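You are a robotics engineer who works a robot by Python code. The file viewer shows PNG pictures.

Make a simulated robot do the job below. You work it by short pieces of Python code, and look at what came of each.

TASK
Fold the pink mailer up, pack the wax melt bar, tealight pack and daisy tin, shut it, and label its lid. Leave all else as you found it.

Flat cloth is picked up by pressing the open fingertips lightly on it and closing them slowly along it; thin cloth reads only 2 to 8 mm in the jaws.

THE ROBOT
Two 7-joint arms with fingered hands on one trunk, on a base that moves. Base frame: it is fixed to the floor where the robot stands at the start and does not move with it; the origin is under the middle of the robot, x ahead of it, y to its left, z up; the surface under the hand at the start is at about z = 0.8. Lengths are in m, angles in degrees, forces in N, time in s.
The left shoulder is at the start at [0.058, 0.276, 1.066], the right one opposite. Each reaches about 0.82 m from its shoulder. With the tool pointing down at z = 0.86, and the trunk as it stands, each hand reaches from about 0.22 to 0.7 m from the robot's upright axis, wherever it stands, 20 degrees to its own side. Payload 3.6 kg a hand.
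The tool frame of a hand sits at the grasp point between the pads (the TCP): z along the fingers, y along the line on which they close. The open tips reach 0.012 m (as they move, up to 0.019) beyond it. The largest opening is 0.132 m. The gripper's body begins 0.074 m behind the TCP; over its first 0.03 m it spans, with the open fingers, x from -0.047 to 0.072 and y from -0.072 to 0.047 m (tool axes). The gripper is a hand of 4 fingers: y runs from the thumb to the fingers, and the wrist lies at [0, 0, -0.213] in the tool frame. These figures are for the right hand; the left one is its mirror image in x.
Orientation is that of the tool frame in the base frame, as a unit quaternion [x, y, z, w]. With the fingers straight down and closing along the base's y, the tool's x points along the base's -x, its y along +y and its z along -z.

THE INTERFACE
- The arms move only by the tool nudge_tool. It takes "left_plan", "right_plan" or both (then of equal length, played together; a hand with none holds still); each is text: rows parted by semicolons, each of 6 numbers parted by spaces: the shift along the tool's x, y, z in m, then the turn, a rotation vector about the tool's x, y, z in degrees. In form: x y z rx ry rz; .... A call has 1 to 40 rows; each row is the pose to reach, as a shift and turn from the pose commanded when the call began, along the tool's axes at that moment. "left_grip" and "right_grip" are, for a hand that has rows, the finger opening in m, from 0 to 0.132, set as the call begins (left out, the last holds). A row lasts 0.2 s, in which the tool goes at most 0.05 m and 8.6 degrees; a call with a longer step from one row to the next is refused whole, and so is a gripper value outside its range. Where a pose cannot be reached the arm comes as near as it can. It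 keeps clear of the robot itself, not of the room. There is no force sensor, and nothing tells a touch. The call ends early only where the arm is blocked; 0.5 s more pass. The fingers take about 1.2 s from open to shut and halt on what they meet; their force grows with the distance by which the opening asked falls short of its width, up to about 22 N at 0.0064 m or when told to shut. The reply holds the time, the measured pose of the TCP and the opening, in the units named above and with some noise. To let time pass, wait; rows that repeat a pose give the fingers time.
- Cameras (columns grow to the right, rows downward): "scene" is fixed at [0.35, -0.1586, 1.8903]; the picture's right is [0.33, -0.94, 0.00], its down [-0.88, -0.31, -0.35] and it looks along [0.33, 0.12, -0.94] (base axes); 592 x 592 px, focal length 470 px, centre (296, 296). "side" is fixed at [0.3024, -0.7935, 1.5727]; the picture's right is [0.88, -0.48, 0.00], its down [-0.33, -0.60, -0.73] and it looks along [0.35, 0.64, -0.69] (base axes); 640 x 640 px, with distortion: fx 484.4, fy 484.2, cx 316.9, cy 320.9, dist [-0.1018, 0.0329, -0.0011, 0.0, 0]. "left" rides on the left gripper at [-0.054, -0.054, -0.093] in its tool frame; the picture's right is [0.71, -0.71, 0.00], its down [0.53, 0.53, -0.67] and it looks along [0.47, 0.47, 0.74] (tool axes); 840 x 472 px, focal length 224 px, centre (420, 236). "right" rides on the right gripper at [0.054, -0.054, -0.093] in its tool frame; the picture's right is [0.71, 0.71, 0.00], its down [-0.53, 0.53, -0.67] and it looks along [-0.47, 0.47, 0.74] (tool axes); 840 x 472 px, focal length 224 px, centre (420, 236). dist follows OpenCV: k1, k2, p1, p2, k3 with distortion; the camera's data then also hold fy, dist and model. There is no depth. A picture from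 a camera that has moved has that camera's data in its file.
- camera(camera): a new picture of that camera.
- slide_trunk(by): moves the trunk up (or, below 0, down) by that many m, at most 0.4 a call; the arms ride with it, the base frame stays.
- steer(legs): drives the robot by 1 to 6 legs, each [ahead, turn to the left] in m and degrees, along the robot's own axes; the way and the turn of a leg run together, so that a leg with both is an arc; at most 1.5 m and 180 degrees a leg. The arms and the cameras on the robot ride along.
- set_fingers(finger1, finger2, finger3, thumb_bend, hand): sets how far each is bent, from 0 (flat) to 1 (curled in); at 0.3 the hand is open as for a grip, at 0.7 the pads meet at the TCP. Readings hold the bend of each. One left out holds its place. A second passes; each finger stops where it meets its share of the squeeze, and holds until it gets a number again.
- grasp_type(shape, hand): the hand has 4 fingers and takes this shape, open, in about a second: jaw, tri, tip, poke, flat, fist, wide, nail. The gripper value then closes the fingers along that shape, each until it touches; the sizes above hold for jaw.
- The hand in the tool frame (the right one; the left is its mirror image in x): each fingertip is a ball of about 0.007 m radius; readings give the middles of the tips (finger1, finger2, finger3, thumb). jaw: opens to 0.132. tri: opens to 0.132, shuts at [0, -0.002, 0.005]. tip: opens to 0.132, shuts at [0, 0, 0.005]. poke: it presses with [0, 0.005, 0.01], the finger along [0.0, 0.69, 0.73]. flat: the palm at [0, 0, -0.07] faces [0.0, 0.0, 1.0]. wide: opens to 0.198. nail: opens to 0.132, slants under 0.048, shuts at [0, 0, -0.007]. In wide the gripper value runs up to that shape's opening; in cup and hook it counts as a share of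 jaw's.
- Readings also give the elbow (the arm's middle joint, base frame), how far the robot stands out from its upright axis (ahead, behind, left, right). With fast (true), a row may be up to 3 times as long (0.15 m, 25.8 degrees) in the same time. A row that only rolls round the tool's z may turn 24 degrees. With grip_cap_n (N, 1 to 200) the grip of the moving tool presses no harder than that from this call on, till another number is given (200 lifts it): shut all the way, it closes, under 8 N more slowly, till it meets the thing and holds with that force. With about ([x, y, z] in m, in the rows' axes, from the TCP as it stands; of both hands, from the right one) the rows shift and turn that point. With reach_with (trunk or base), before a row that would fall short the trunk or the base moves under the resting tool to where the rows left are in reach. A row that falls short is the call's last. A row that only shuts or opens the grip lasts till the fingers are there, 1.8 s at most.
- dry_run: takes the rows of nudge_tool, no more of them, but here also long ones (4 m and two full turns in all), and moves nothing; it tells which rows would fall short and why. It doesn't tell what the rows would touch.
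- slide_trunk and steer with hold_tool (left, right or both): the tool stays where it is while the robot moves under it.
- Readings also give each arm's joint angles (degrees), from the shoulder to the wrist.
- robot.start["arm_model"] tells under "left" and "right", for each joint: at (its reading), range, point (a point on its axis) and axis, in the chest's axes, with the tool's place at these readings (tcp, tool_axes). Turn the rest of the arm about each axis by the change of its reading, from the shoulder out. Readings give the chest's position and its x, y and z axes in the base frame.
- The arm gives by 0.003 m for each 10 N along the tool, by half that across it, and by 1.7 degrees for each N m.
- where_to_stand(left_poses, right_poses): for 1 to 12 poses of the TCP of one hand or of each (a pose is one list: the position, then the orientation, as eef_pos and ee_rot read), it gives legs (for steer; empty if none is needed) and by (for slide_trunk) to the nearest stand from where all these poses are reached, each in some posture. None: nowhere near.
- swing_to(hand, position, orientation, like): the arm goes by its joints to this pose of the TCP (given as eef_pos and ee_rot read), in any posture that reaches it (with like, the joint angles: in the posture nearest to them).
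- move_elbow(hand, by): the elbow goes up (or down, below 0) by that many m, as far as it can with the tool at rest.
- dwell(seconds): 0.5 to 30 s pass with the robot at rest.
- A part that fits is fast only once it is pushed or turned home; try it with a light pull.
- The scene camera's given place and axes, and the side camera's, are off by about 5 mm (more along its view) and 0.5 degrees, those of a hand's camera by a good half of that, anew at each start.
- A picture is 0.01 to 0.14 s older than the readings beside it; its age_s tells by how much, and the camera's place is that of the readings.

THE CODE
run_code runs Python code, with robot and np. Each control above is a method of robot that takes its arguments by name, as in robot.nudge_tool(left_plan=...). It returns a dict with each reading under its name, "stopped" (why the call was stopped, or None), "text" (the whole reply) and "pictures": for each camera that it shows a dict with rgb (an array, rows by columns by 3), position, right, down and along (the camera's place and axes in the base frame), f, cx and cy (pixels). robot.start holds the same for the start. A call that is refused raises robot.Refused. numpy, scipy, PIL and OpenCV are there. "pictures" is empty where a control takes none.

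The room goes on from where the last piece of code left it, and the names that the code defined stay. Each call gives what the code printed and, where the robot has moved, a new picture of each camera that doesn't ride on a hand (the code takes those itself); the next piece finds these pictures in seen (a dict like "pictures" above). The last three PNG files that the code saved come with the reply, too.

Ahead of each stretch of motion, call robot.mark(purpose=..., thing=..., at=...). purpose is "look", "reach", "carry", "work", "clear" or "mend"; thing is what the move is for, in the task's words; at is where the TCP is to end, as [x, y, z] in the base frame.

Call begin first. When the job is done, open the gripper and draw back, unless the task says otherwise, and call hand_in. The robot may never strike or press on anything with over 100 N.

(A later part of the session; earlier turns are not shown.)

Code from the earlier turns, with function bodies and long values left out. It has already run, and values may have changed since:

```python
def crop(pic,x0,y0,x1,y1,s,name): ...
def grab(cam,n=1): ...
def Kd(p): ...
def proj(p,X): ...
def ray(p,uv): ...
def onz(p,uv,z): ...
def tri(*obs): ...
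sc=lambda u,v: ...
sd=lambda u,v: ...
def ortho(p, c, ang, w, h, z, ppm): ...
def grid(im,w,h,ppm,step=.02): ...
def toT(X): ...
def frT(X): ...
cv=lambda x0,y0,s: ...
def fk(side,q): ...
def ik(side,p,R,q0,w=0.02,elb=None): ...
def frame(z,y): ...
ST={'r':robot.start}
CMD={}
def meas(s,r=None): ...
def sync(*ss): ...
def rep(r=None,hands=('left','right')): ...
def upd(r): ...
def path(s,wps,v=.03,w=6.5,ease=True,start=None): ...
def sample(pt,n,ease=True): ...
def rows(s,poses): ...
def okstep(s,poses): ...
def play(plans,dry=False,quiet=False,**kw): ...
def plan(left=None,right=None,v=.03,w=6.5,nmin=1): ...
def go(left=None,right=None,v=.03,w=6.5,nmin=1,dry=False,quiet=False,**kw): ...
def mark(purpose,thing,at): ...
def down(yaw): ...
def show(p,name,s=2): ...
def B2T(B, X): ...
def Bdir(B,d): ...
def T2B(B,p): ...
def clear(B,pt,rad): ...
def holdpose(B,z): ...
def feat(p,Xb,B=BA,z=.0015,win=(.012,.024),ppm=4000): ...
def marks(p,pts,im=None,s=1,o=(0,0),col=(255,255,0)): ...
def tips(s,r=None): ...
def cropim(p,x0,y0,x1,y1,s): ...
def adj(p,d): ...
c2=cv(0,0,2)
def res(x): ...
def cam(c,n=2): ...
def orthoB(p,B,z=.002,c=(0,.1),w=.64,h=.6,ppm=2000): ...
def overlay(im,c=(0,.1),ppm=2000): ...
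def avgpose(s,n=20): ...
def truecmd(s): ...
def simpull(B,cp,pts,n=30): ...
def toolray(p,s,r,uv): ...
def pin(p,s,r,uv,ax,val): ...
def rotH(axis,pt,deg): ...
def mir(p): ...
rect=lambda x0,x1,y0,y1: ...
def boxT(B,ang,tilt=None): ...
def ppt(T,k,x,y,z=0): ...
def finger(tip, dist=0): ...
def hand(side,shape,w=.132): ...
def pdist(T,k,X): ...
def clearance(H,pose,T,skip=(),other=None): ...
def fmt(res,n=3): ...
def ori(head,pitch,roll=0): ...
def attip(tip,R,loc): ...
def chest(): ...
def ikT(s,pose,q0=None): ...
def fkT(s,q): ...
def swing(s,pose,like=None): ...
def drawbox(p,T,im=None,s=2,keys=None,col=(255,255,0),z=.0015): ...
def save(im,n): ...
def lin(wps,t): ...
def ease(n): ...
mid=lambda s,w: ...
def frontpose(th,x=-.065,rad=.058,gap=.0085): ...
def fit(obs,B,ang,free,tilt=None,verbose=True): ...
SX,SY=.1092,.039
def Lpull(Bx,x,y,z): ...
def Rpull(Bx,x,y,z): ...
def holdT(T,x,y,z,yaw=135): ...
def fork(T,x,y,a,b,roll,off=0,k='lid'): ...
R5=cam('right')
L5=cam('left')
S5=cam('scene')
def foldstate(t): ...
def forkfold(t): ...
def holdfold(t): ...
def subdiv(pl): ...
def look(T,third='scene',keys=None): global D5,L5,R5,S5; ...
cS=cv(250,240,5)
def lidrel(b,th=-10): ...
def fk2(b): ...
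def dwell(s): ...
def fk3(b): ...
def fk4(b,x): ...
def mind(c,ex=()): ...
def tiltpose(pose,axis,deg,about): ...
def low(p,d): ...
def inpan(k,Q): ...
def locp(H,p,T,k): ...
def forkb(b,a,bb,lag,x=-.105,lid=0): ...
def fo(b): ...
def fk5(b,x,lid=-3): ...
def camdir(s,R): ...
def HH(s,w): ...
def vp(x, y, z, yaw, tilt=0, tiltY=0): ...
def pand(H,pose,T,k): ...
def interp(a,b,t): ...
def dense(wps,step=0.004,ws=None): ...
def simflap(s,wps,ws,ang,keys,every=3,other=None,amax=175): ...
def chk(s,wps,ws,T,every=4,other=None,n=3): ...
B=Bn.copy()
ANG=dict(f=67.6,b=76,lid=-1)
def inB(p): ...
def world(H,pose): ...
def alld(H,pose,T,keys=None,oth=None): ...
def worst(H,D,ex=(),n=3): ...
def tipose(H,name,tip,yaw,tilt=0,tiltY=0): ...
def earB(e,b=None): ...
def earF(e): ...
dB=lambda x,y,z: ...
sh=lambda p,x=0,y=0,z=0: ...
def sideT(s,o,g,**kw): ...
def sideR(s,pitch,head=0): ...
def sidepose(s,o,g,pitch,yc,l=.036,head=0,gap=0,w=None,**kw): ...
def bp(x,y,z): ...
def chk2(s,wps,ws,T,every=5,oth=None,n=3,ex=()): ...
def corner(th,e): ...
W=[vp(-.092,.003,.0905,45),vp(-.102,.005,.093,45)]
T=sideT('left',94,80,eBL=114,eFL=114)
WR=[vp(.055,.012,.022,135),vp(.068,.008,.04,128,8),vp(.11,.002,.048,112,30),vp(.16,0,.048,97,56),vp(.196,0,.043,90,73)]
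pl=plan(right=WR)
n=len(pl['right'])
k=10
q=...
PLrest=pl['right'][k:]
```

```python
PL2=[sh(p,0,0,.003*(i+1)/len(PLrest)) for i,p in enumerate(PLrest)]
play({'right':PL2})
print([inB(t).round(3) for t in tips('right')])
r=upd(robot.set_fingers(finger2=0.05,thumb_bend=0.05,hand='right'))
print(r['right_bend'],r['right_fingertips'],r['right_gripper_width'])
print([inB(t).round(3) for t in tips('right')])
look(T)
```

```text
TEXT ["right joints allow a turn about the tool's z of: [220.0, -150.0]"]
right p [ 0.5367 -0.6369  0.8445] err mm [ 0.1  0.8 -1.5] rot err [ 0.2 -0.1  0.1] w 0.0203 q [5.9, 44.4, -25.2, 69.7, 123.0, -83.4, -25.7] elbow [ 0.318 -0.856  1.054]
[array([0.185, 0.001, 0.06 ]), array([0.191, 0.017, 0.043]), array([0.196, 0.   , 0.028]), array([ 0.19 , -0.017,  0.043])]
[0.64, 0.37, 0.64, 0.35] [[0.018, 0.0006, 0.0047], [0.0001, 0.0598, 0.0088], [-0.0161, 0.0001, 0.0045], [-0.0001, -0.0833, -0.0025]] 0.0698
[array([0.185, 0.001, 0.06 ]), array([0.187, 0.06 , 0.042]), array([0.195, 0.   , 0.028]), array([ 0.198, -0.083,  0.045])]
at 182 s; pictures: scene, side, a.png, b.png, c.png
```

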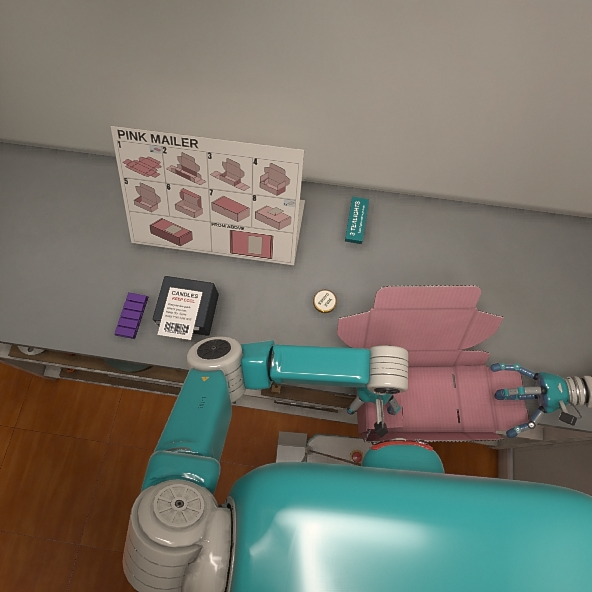

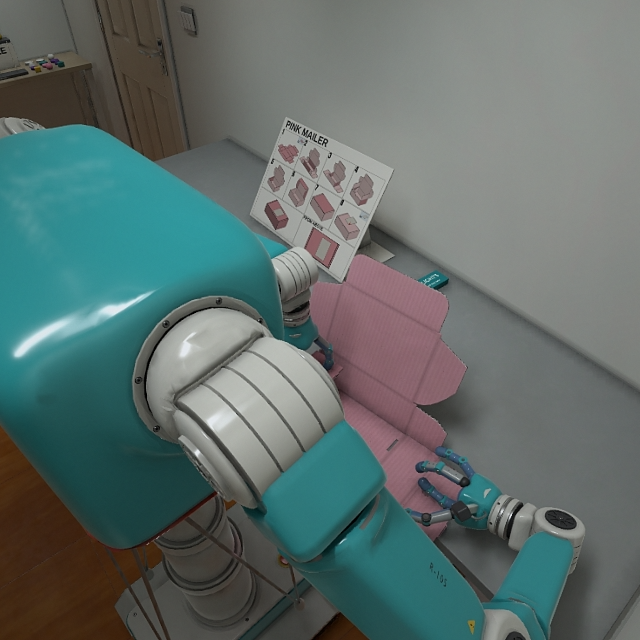

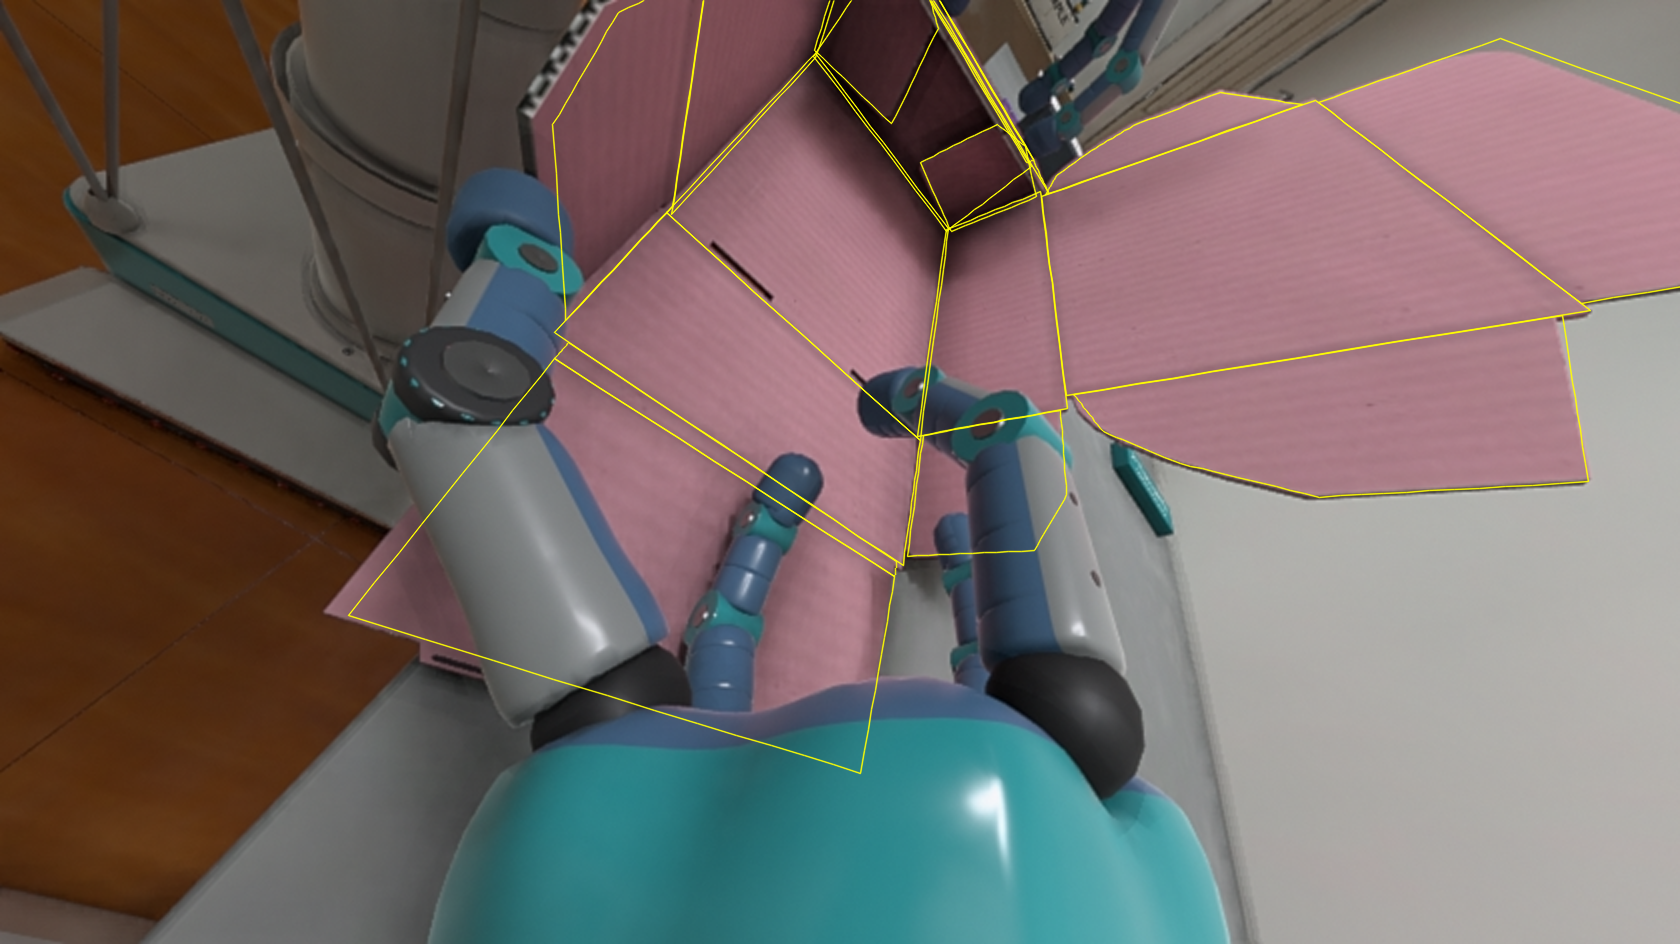

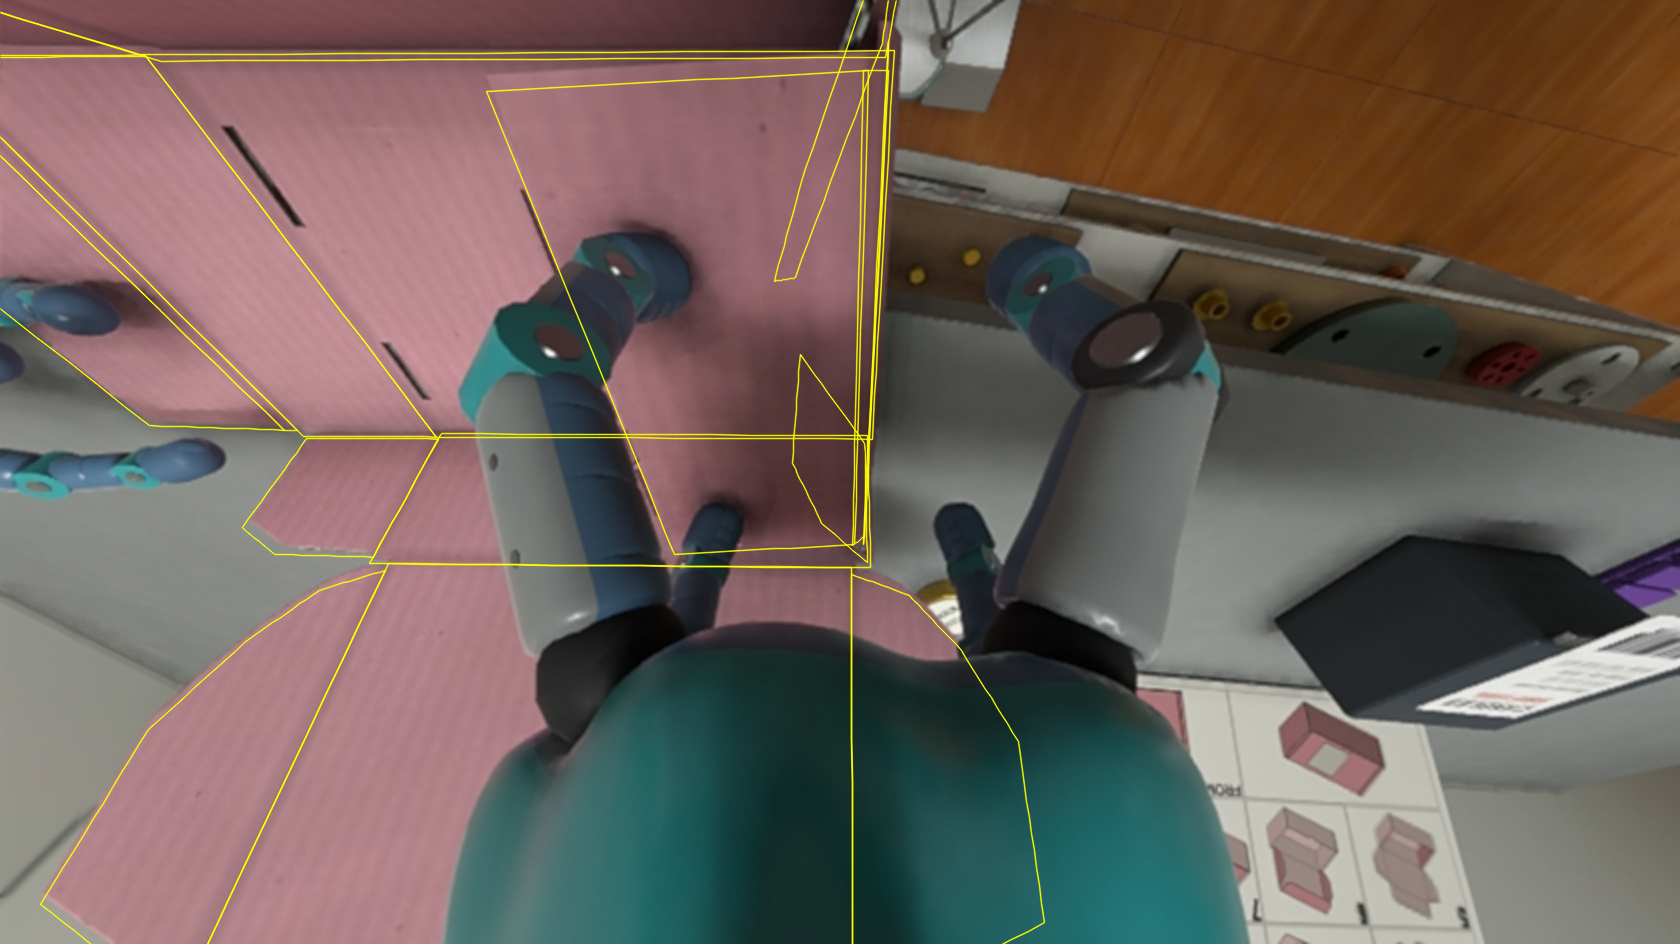

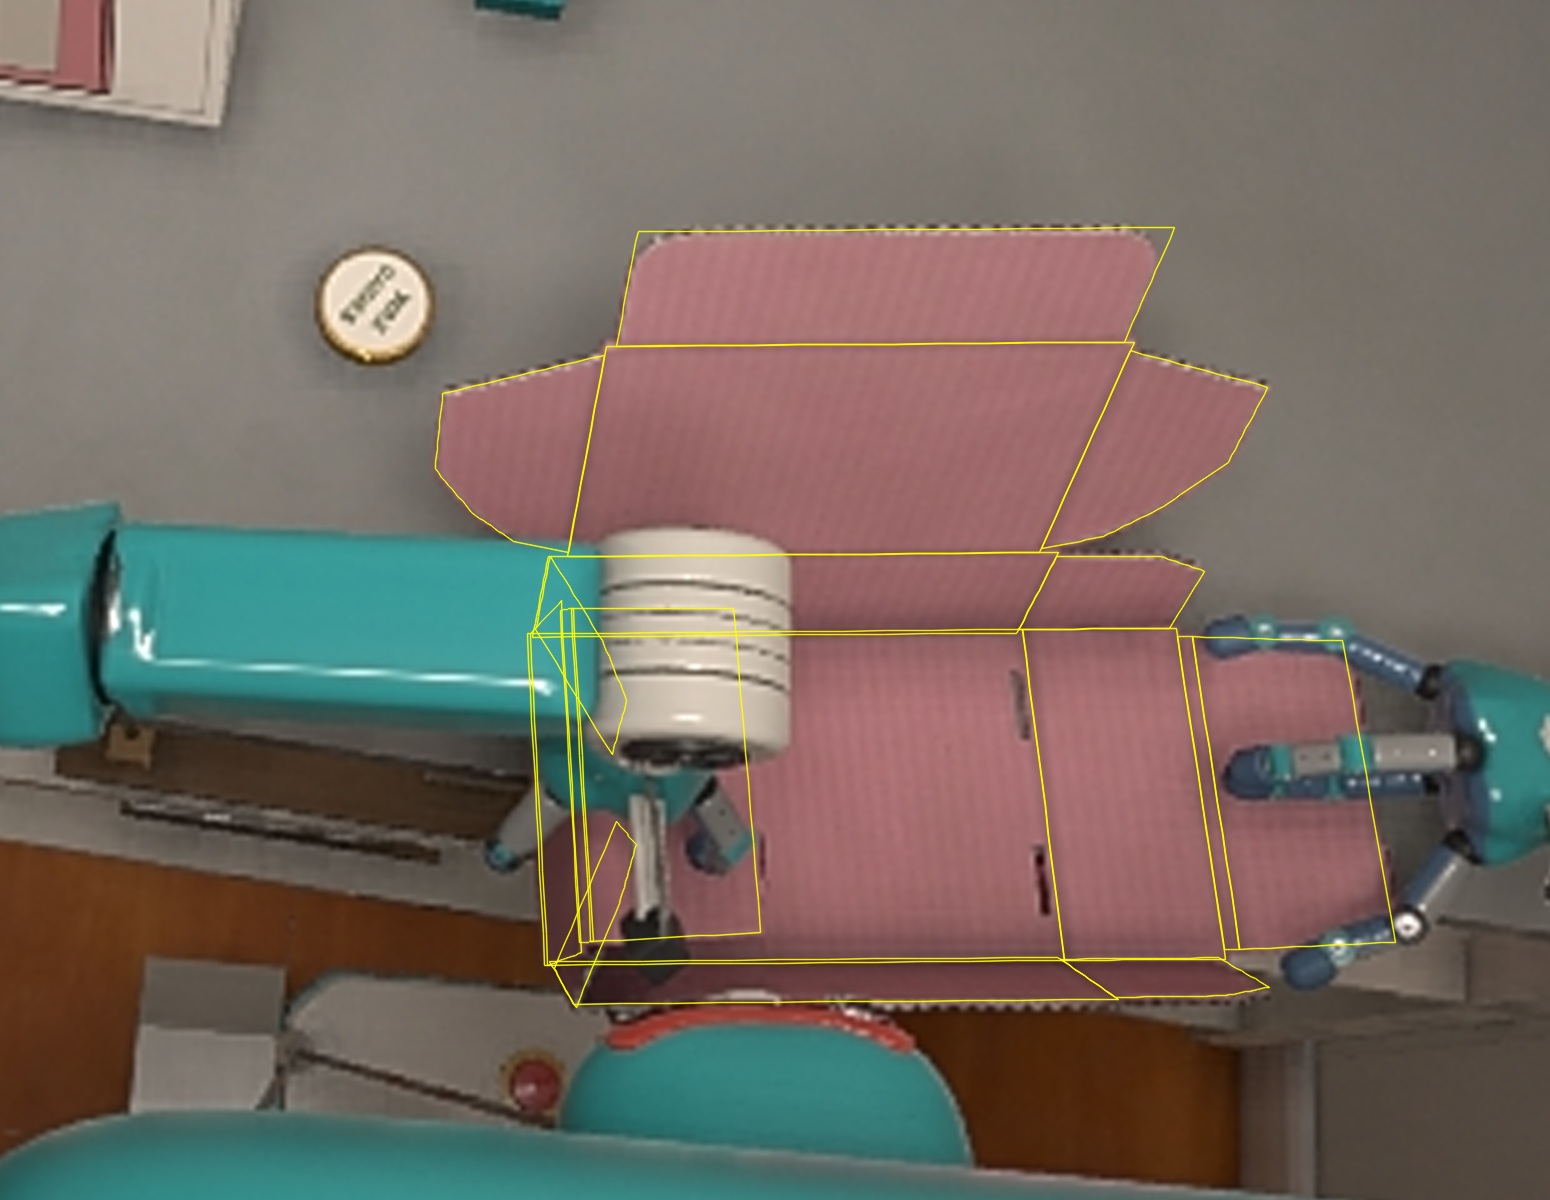

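```python
r=upd(robot.dwell(seconds=0.5)); print(r['right_bend'],r['right_fingertips'],r['right_gripper_width'],r['right_shape'])
```

```text
[0.64, 0.22, 0.64, 0.31] [[0.018, 0.0006, 0.0047], [0.0005, 0.0821, 0.0003], [-0.0161, 0.0001, 0.0045], [0.0004, -0.0934, -0.0064]] 0.0808 fingers
at 183 s; pictures: scene, side
```

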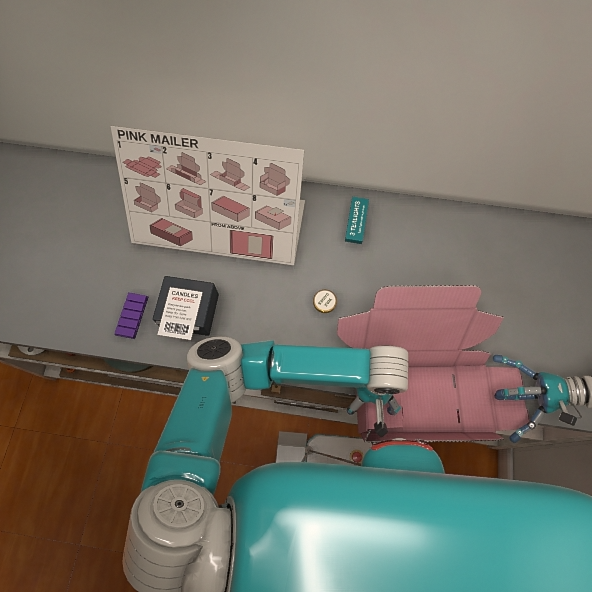

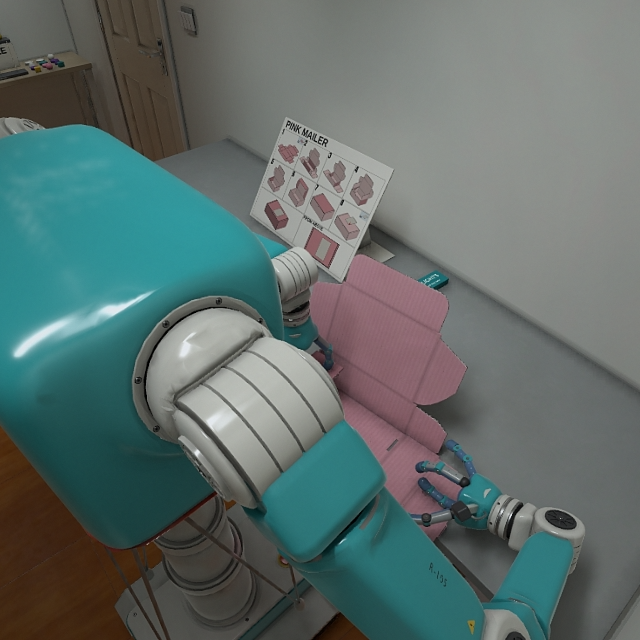

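```python
r=upd(robot.dwell(seconds=1.2)); print(r['right_bend'],r['right_fingertips'],r['right_gripper_width'],r['right_shape'])
print([inB(t).round(3) for t in tips('right')])
look(T)
```

```text
[0.64, 0.05, 0.64, 0.09] [[0.018, 0.0006, 0.0047], [0.0002, 0.0965, -0.0096], [-0.0161, 0.0001, 0.0045], [0.0, -0.0996, -0.0131]] 0.0883 fingers
[array([0.185, 0.001, 0.06 ]), array([0.204, 0.097, 0.048]), array([0.195, 0.   , 0.028]), array([ 0.208, -0.099,  0.048])]
at 184 s; pictures: scene, side, a.png, b.png, c.png
```

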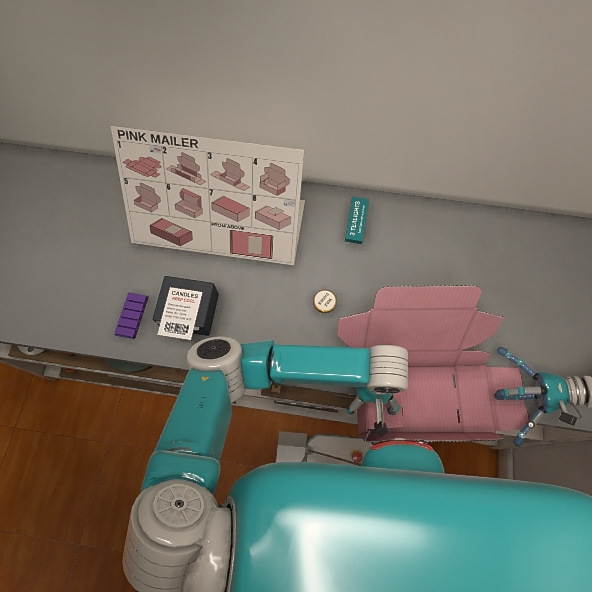

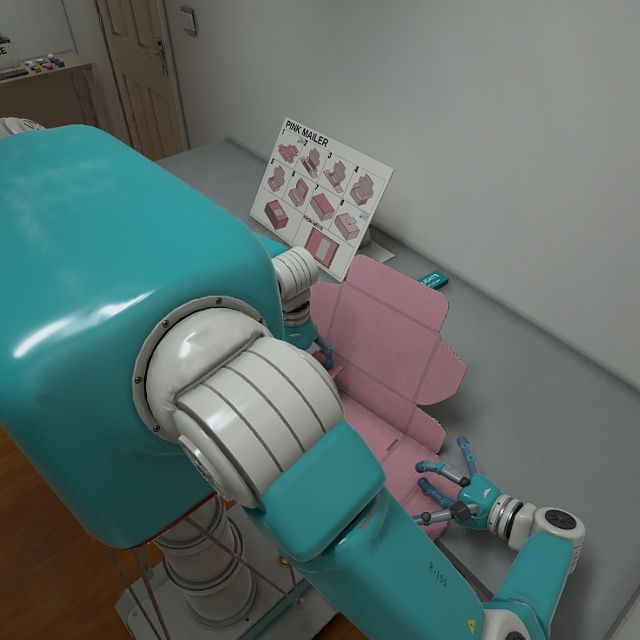

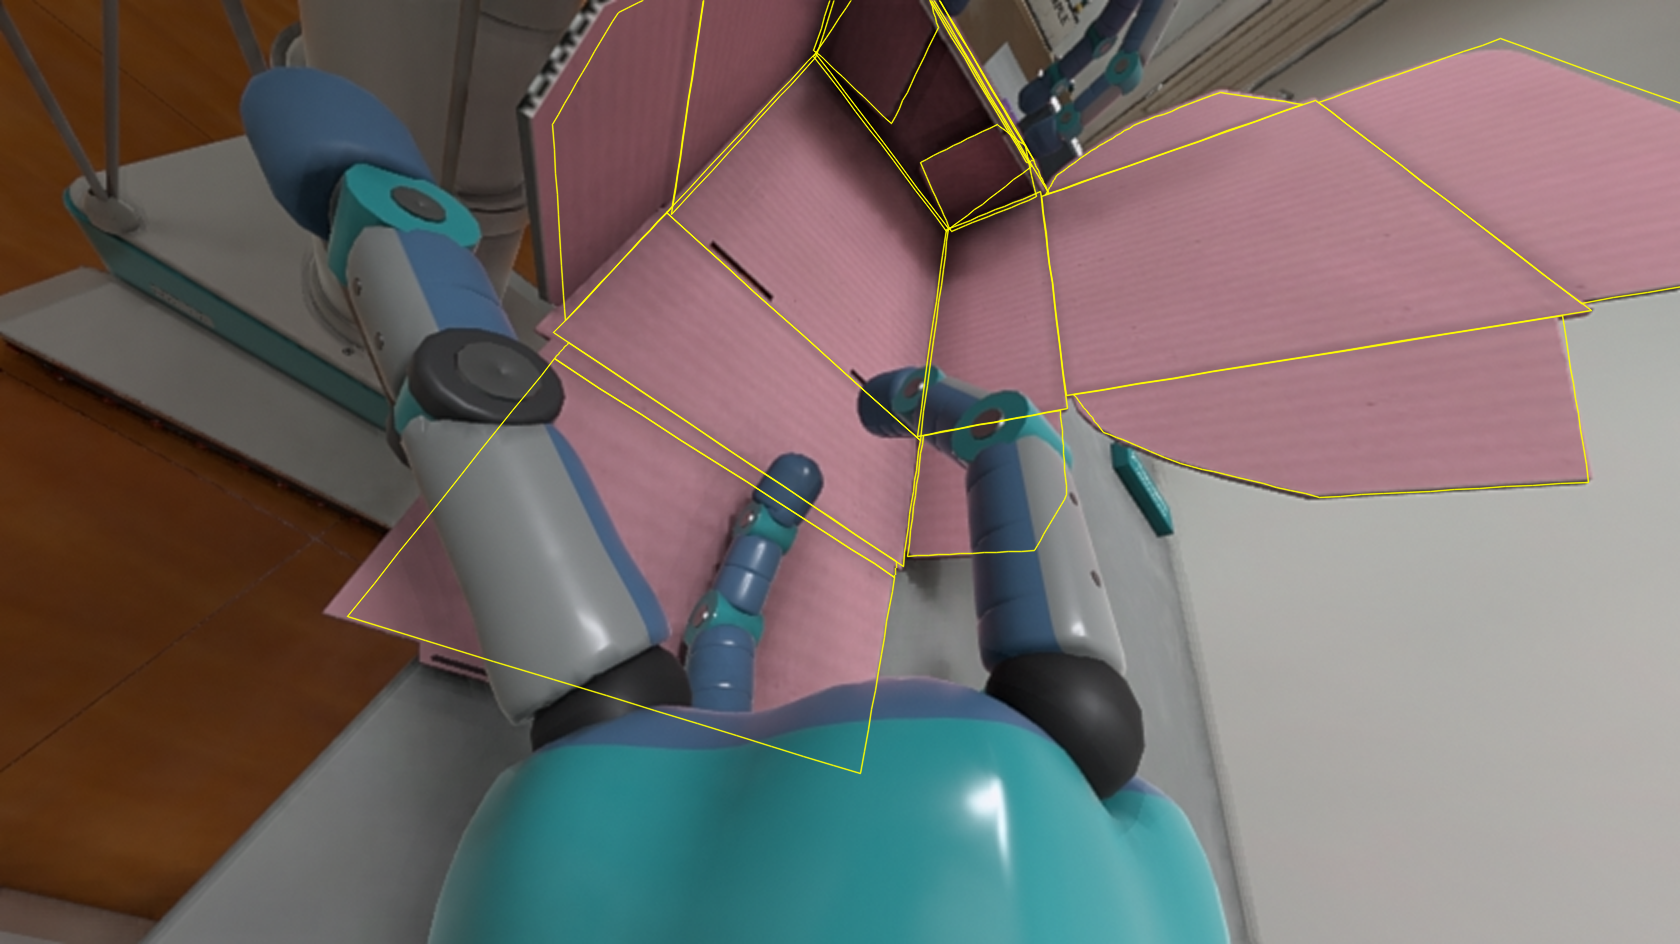

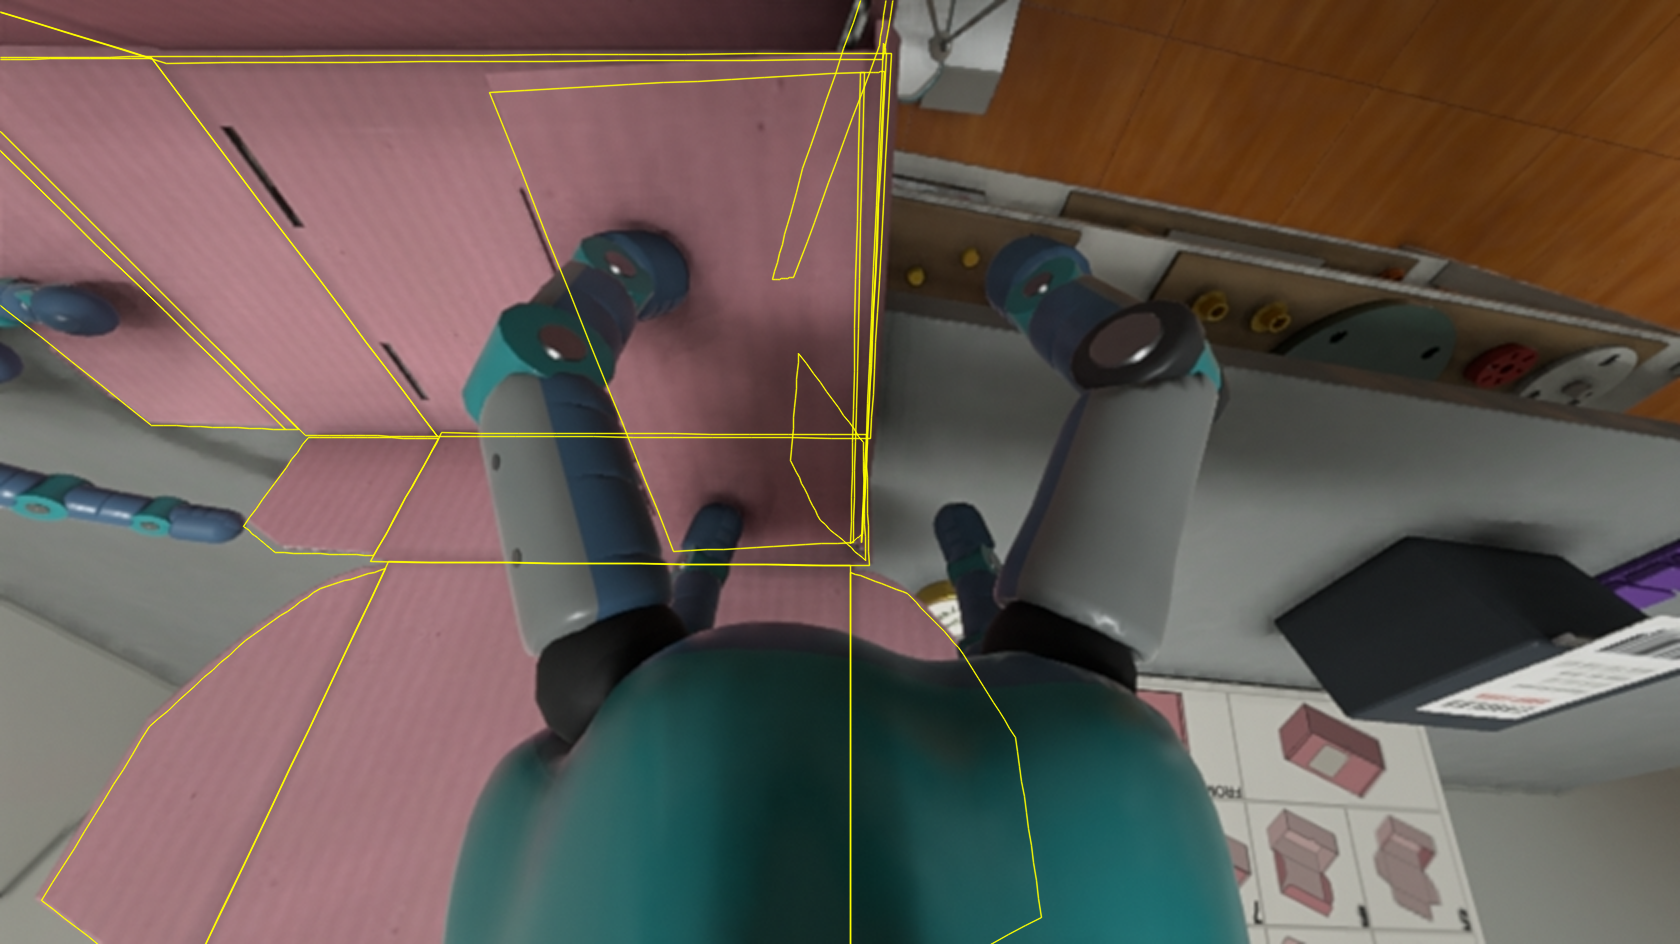

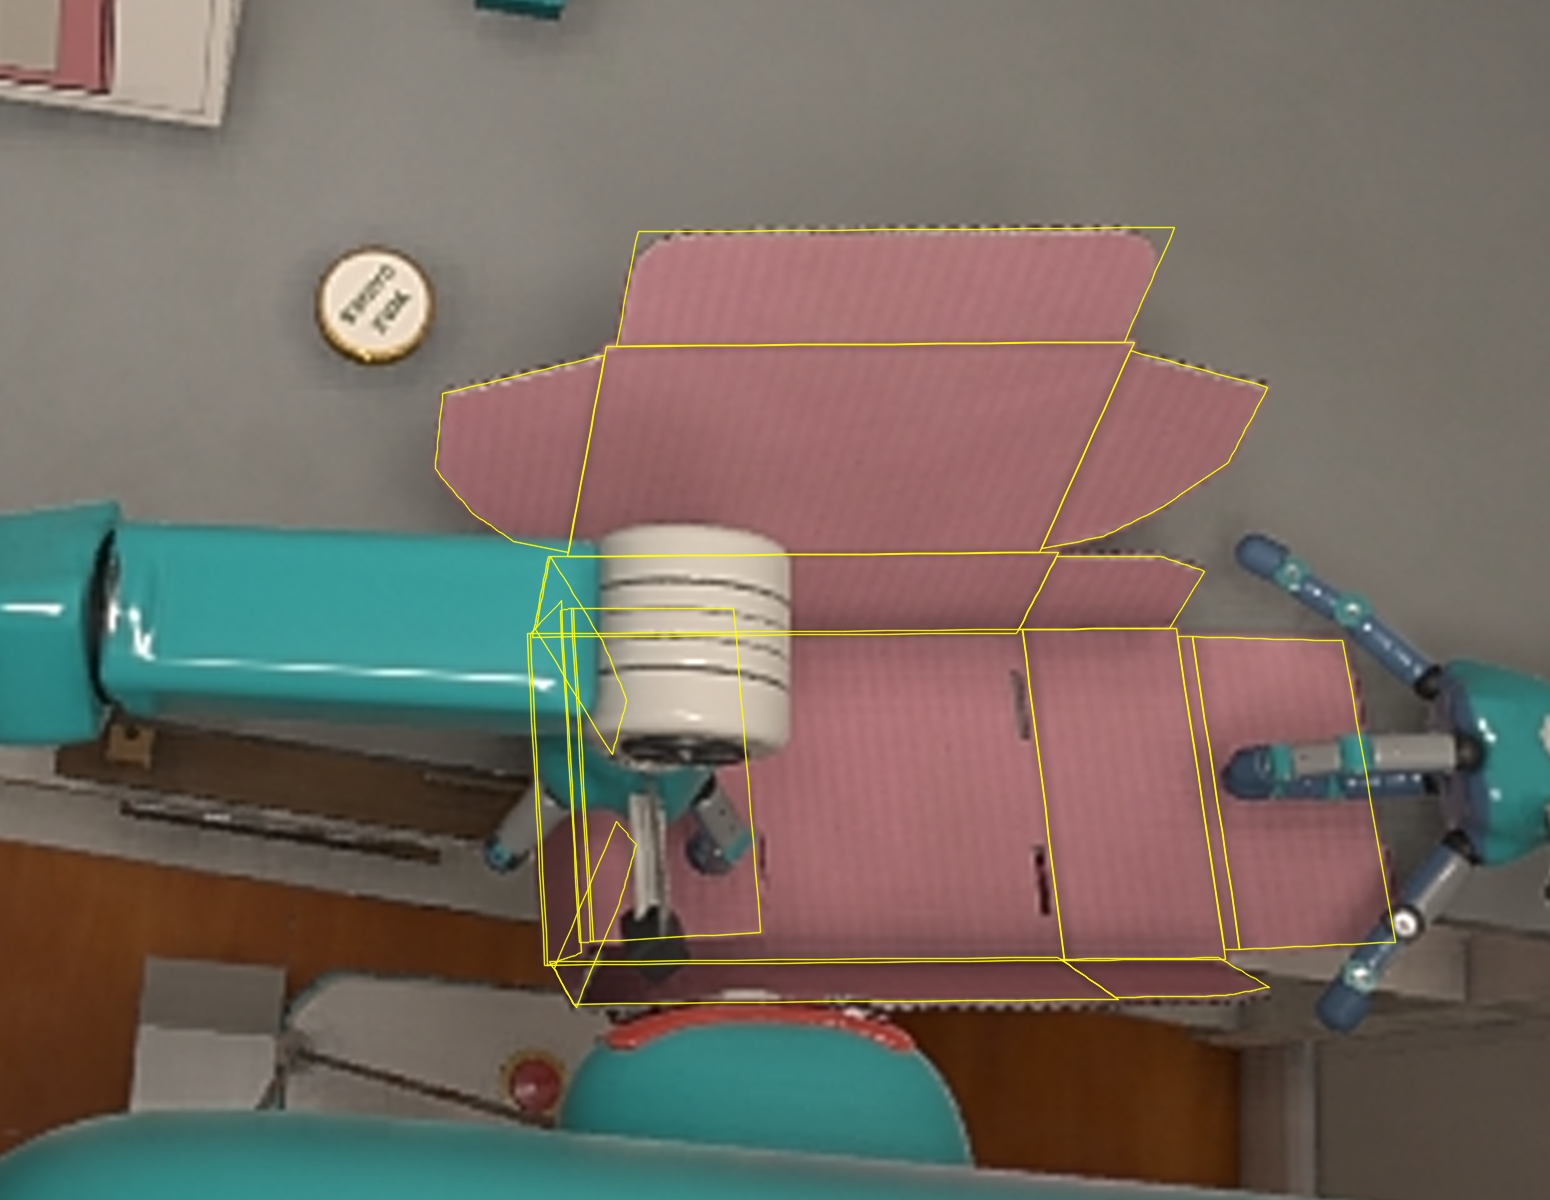

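```python
p=vp(.150,-.001,.045,90,73)
mark('work','front and back walls of the mailer',vp(.116,-.001,.045,90,73)[0])
go(right=[p],v=.016)
r=ST['r'];print(r['right_bend'],[inB(t).round(3) for t in tips('right')])
T=sideT('left',94,80,eBL=114,eFL=114,eBR=15,eFR=15)
look(T)
```

```text
TEXT ["right joints allow a turn about the tool's z of: [210.0, -150.0]"]
right p [ 0.5287 -0.5946  0.8435] err mm [ 0.4 -2.1 -1.5] rot err [0.1 0.1 0.3] w 0.0862 q [4.3, 42.0, -26.5, 76.4, 120.2, -77.8, -21.5] elbow [ 0.309 -0.841  1.042]
[0.64, 0.05, 0.64, 0.11] [array([ 0.142, -0.   ,  0.059]), array([0.162, 0.097, 0.046]), array([ 0.153, -0.001,  0.027]), array([ 0.164, -0.098,  0.047])]
at 185 s; pictures: scene, side, a.png, b.png, c.png
```

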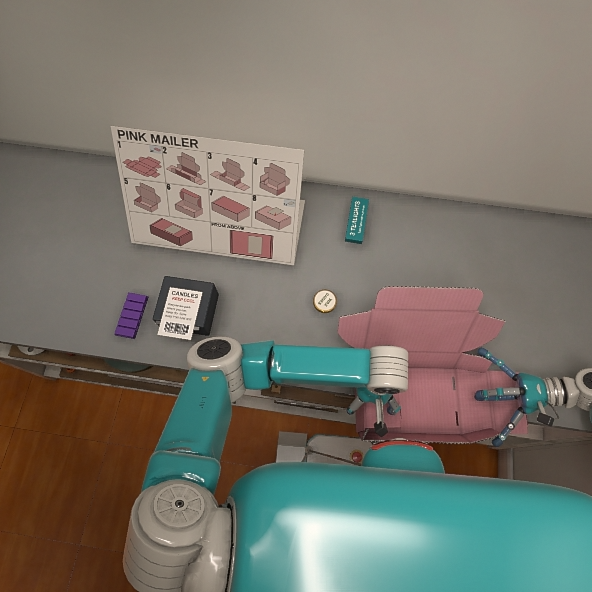

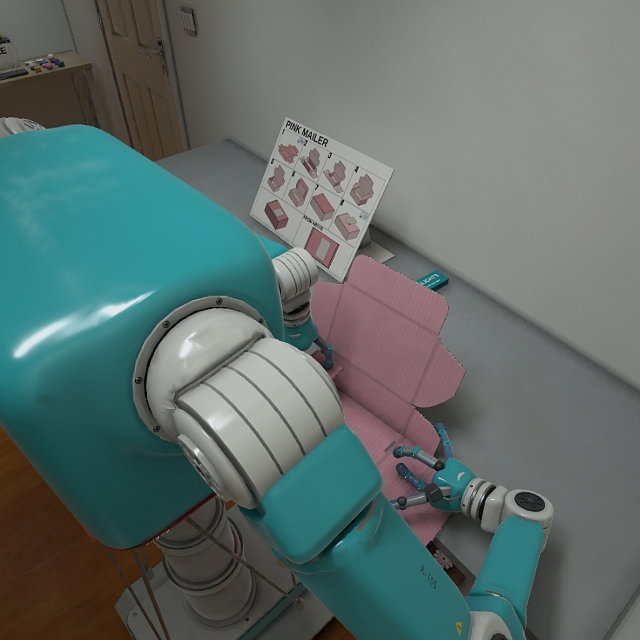

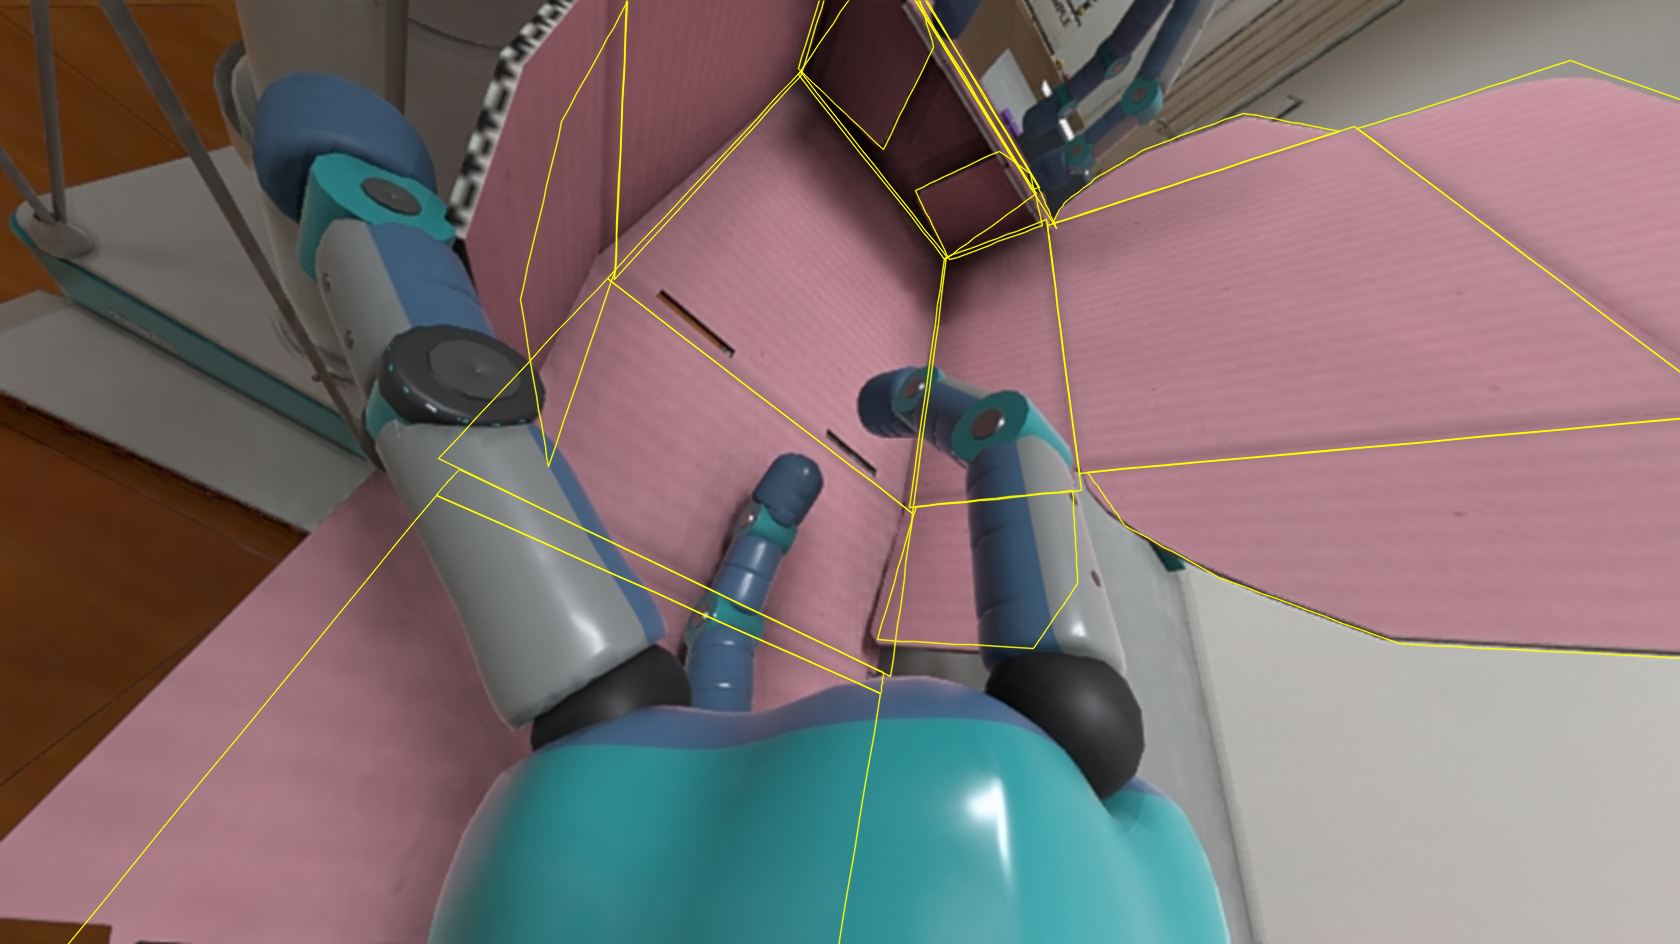

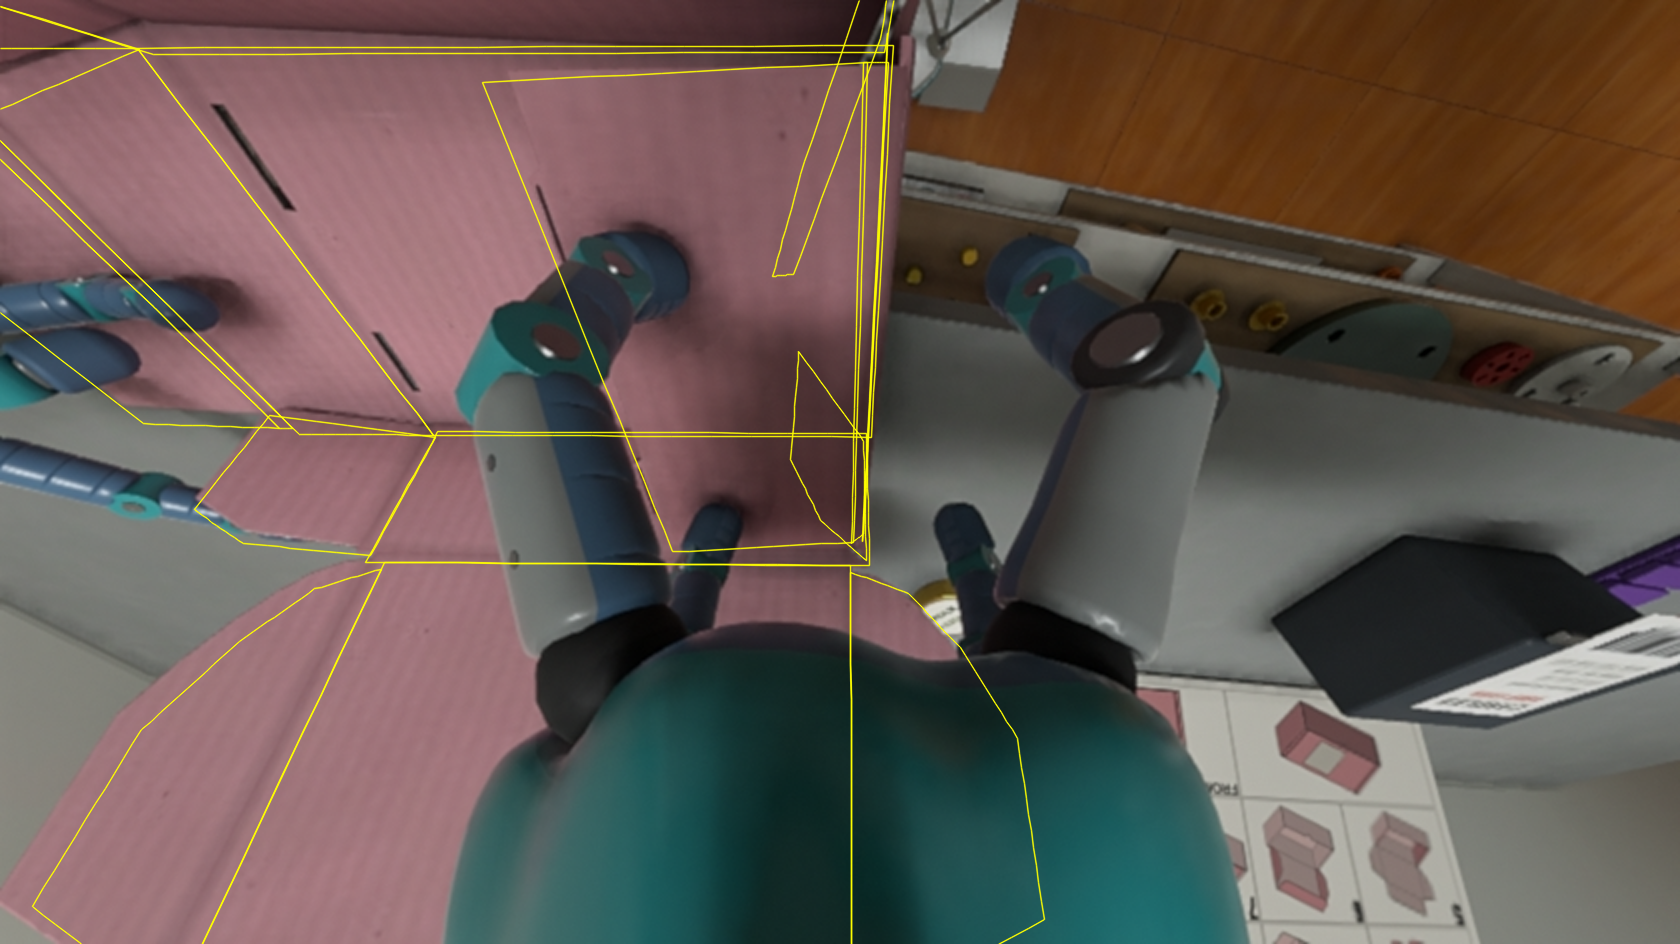

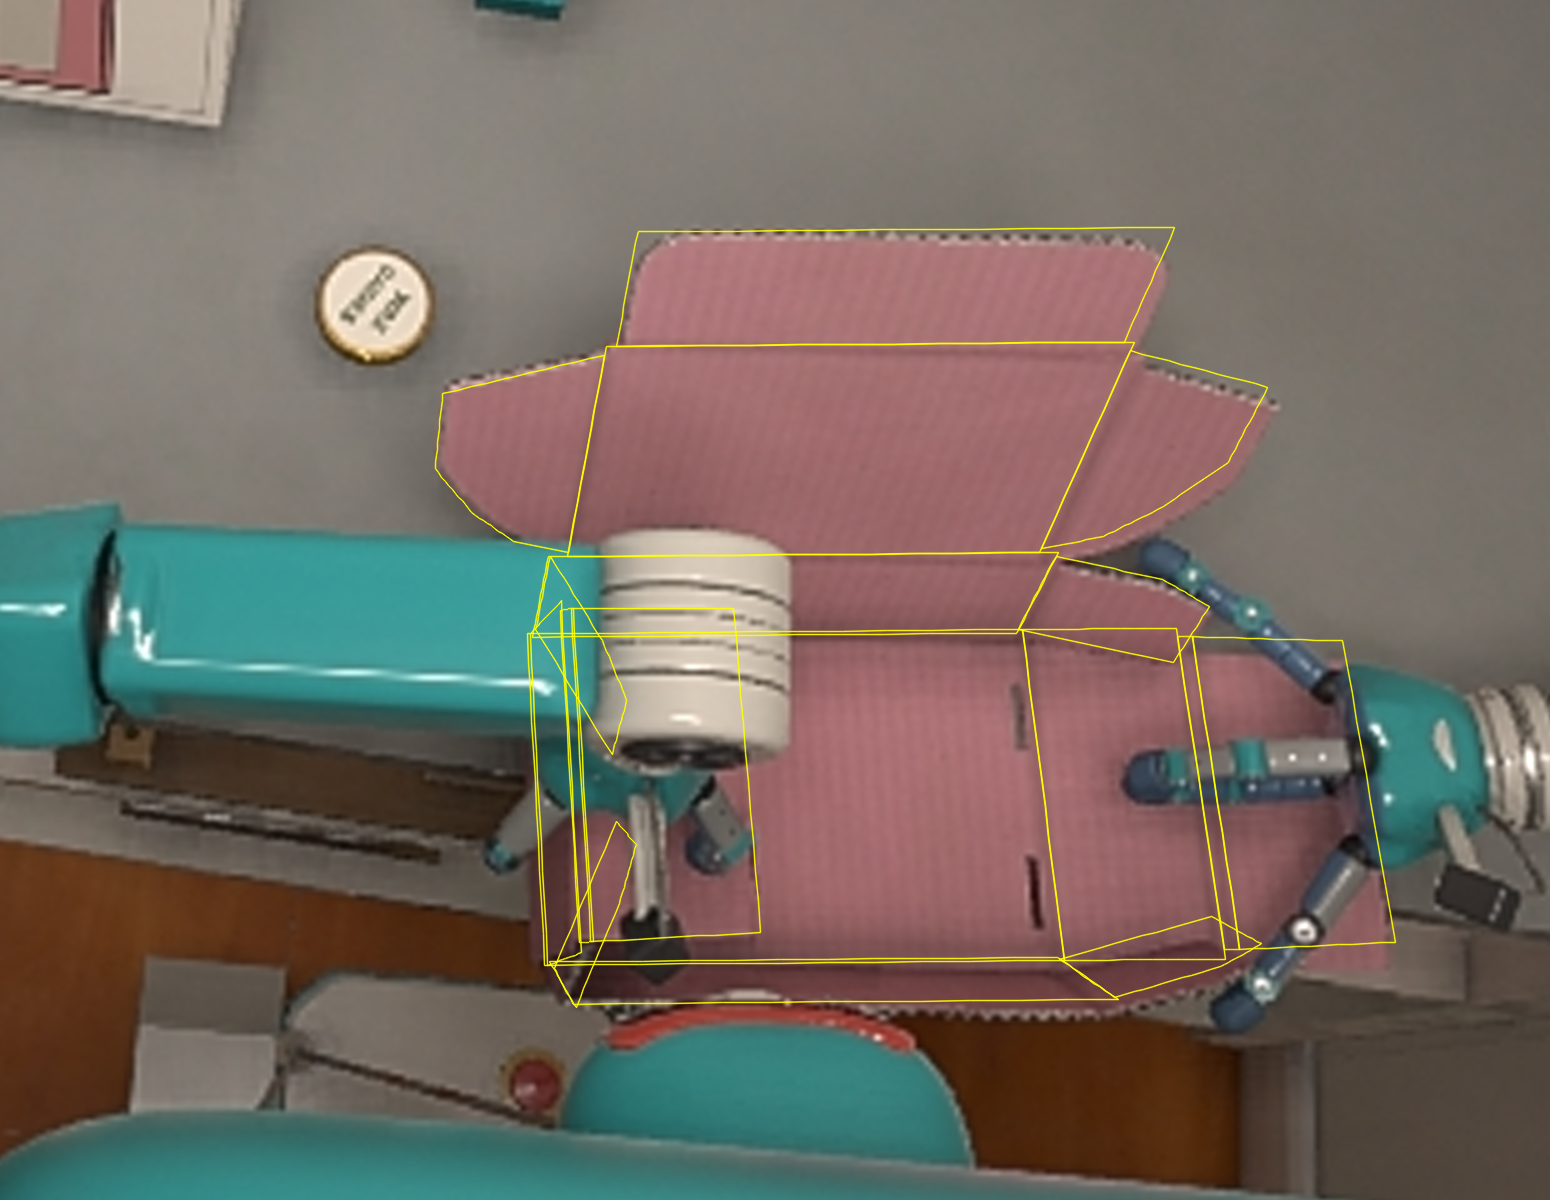

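```python
T=sideT('left',94,80,eBL=114,eFL=114,eBR=15,eFR=15)
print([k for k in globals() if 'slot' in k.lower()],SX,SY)
obs=[(S5,'iR',(.262615,-.067388),cS(1388,969)),(S5,'iR',((.193245,.0698655),(.262615,.067388)),cS(1260,654)),
 (S5,'base',(SX,-SY),cS(1035,892)),(S5,'base',(SX,SY),cS(1019,716)),
 (R5,'base',(SX,-SY),c2(698,324)),(R5,'base',(SX,SY),c2(852,454)),(L5,'base',(SX,-SY),c2(257,161)),(L5,'base',(SX,SY),c2(396,362)),
 (S5,'wR',(.166488,.260633),cS(1279,405)),(S5,'wL',(-.166488,.260633),cS(445,388)),(S5,'f',((-.1,-.144686),(.1,-.144686)),cS(1000,1014))]
B2,A2=fit(obs,B,ANG,['u','v','h','b','f'])
print(B2)
```

```text
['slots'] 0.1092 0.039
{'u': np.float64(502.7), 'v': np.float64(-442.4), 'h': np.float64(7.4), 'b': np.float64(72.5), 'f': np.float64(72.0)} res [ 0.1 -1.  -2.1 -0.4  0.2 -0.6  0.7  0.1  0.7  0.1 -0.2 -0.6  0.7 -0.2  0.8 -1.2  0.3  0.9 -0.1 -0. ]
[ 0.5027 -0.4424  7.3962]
at 185 s; pictures: none, as the robot has not moved
```

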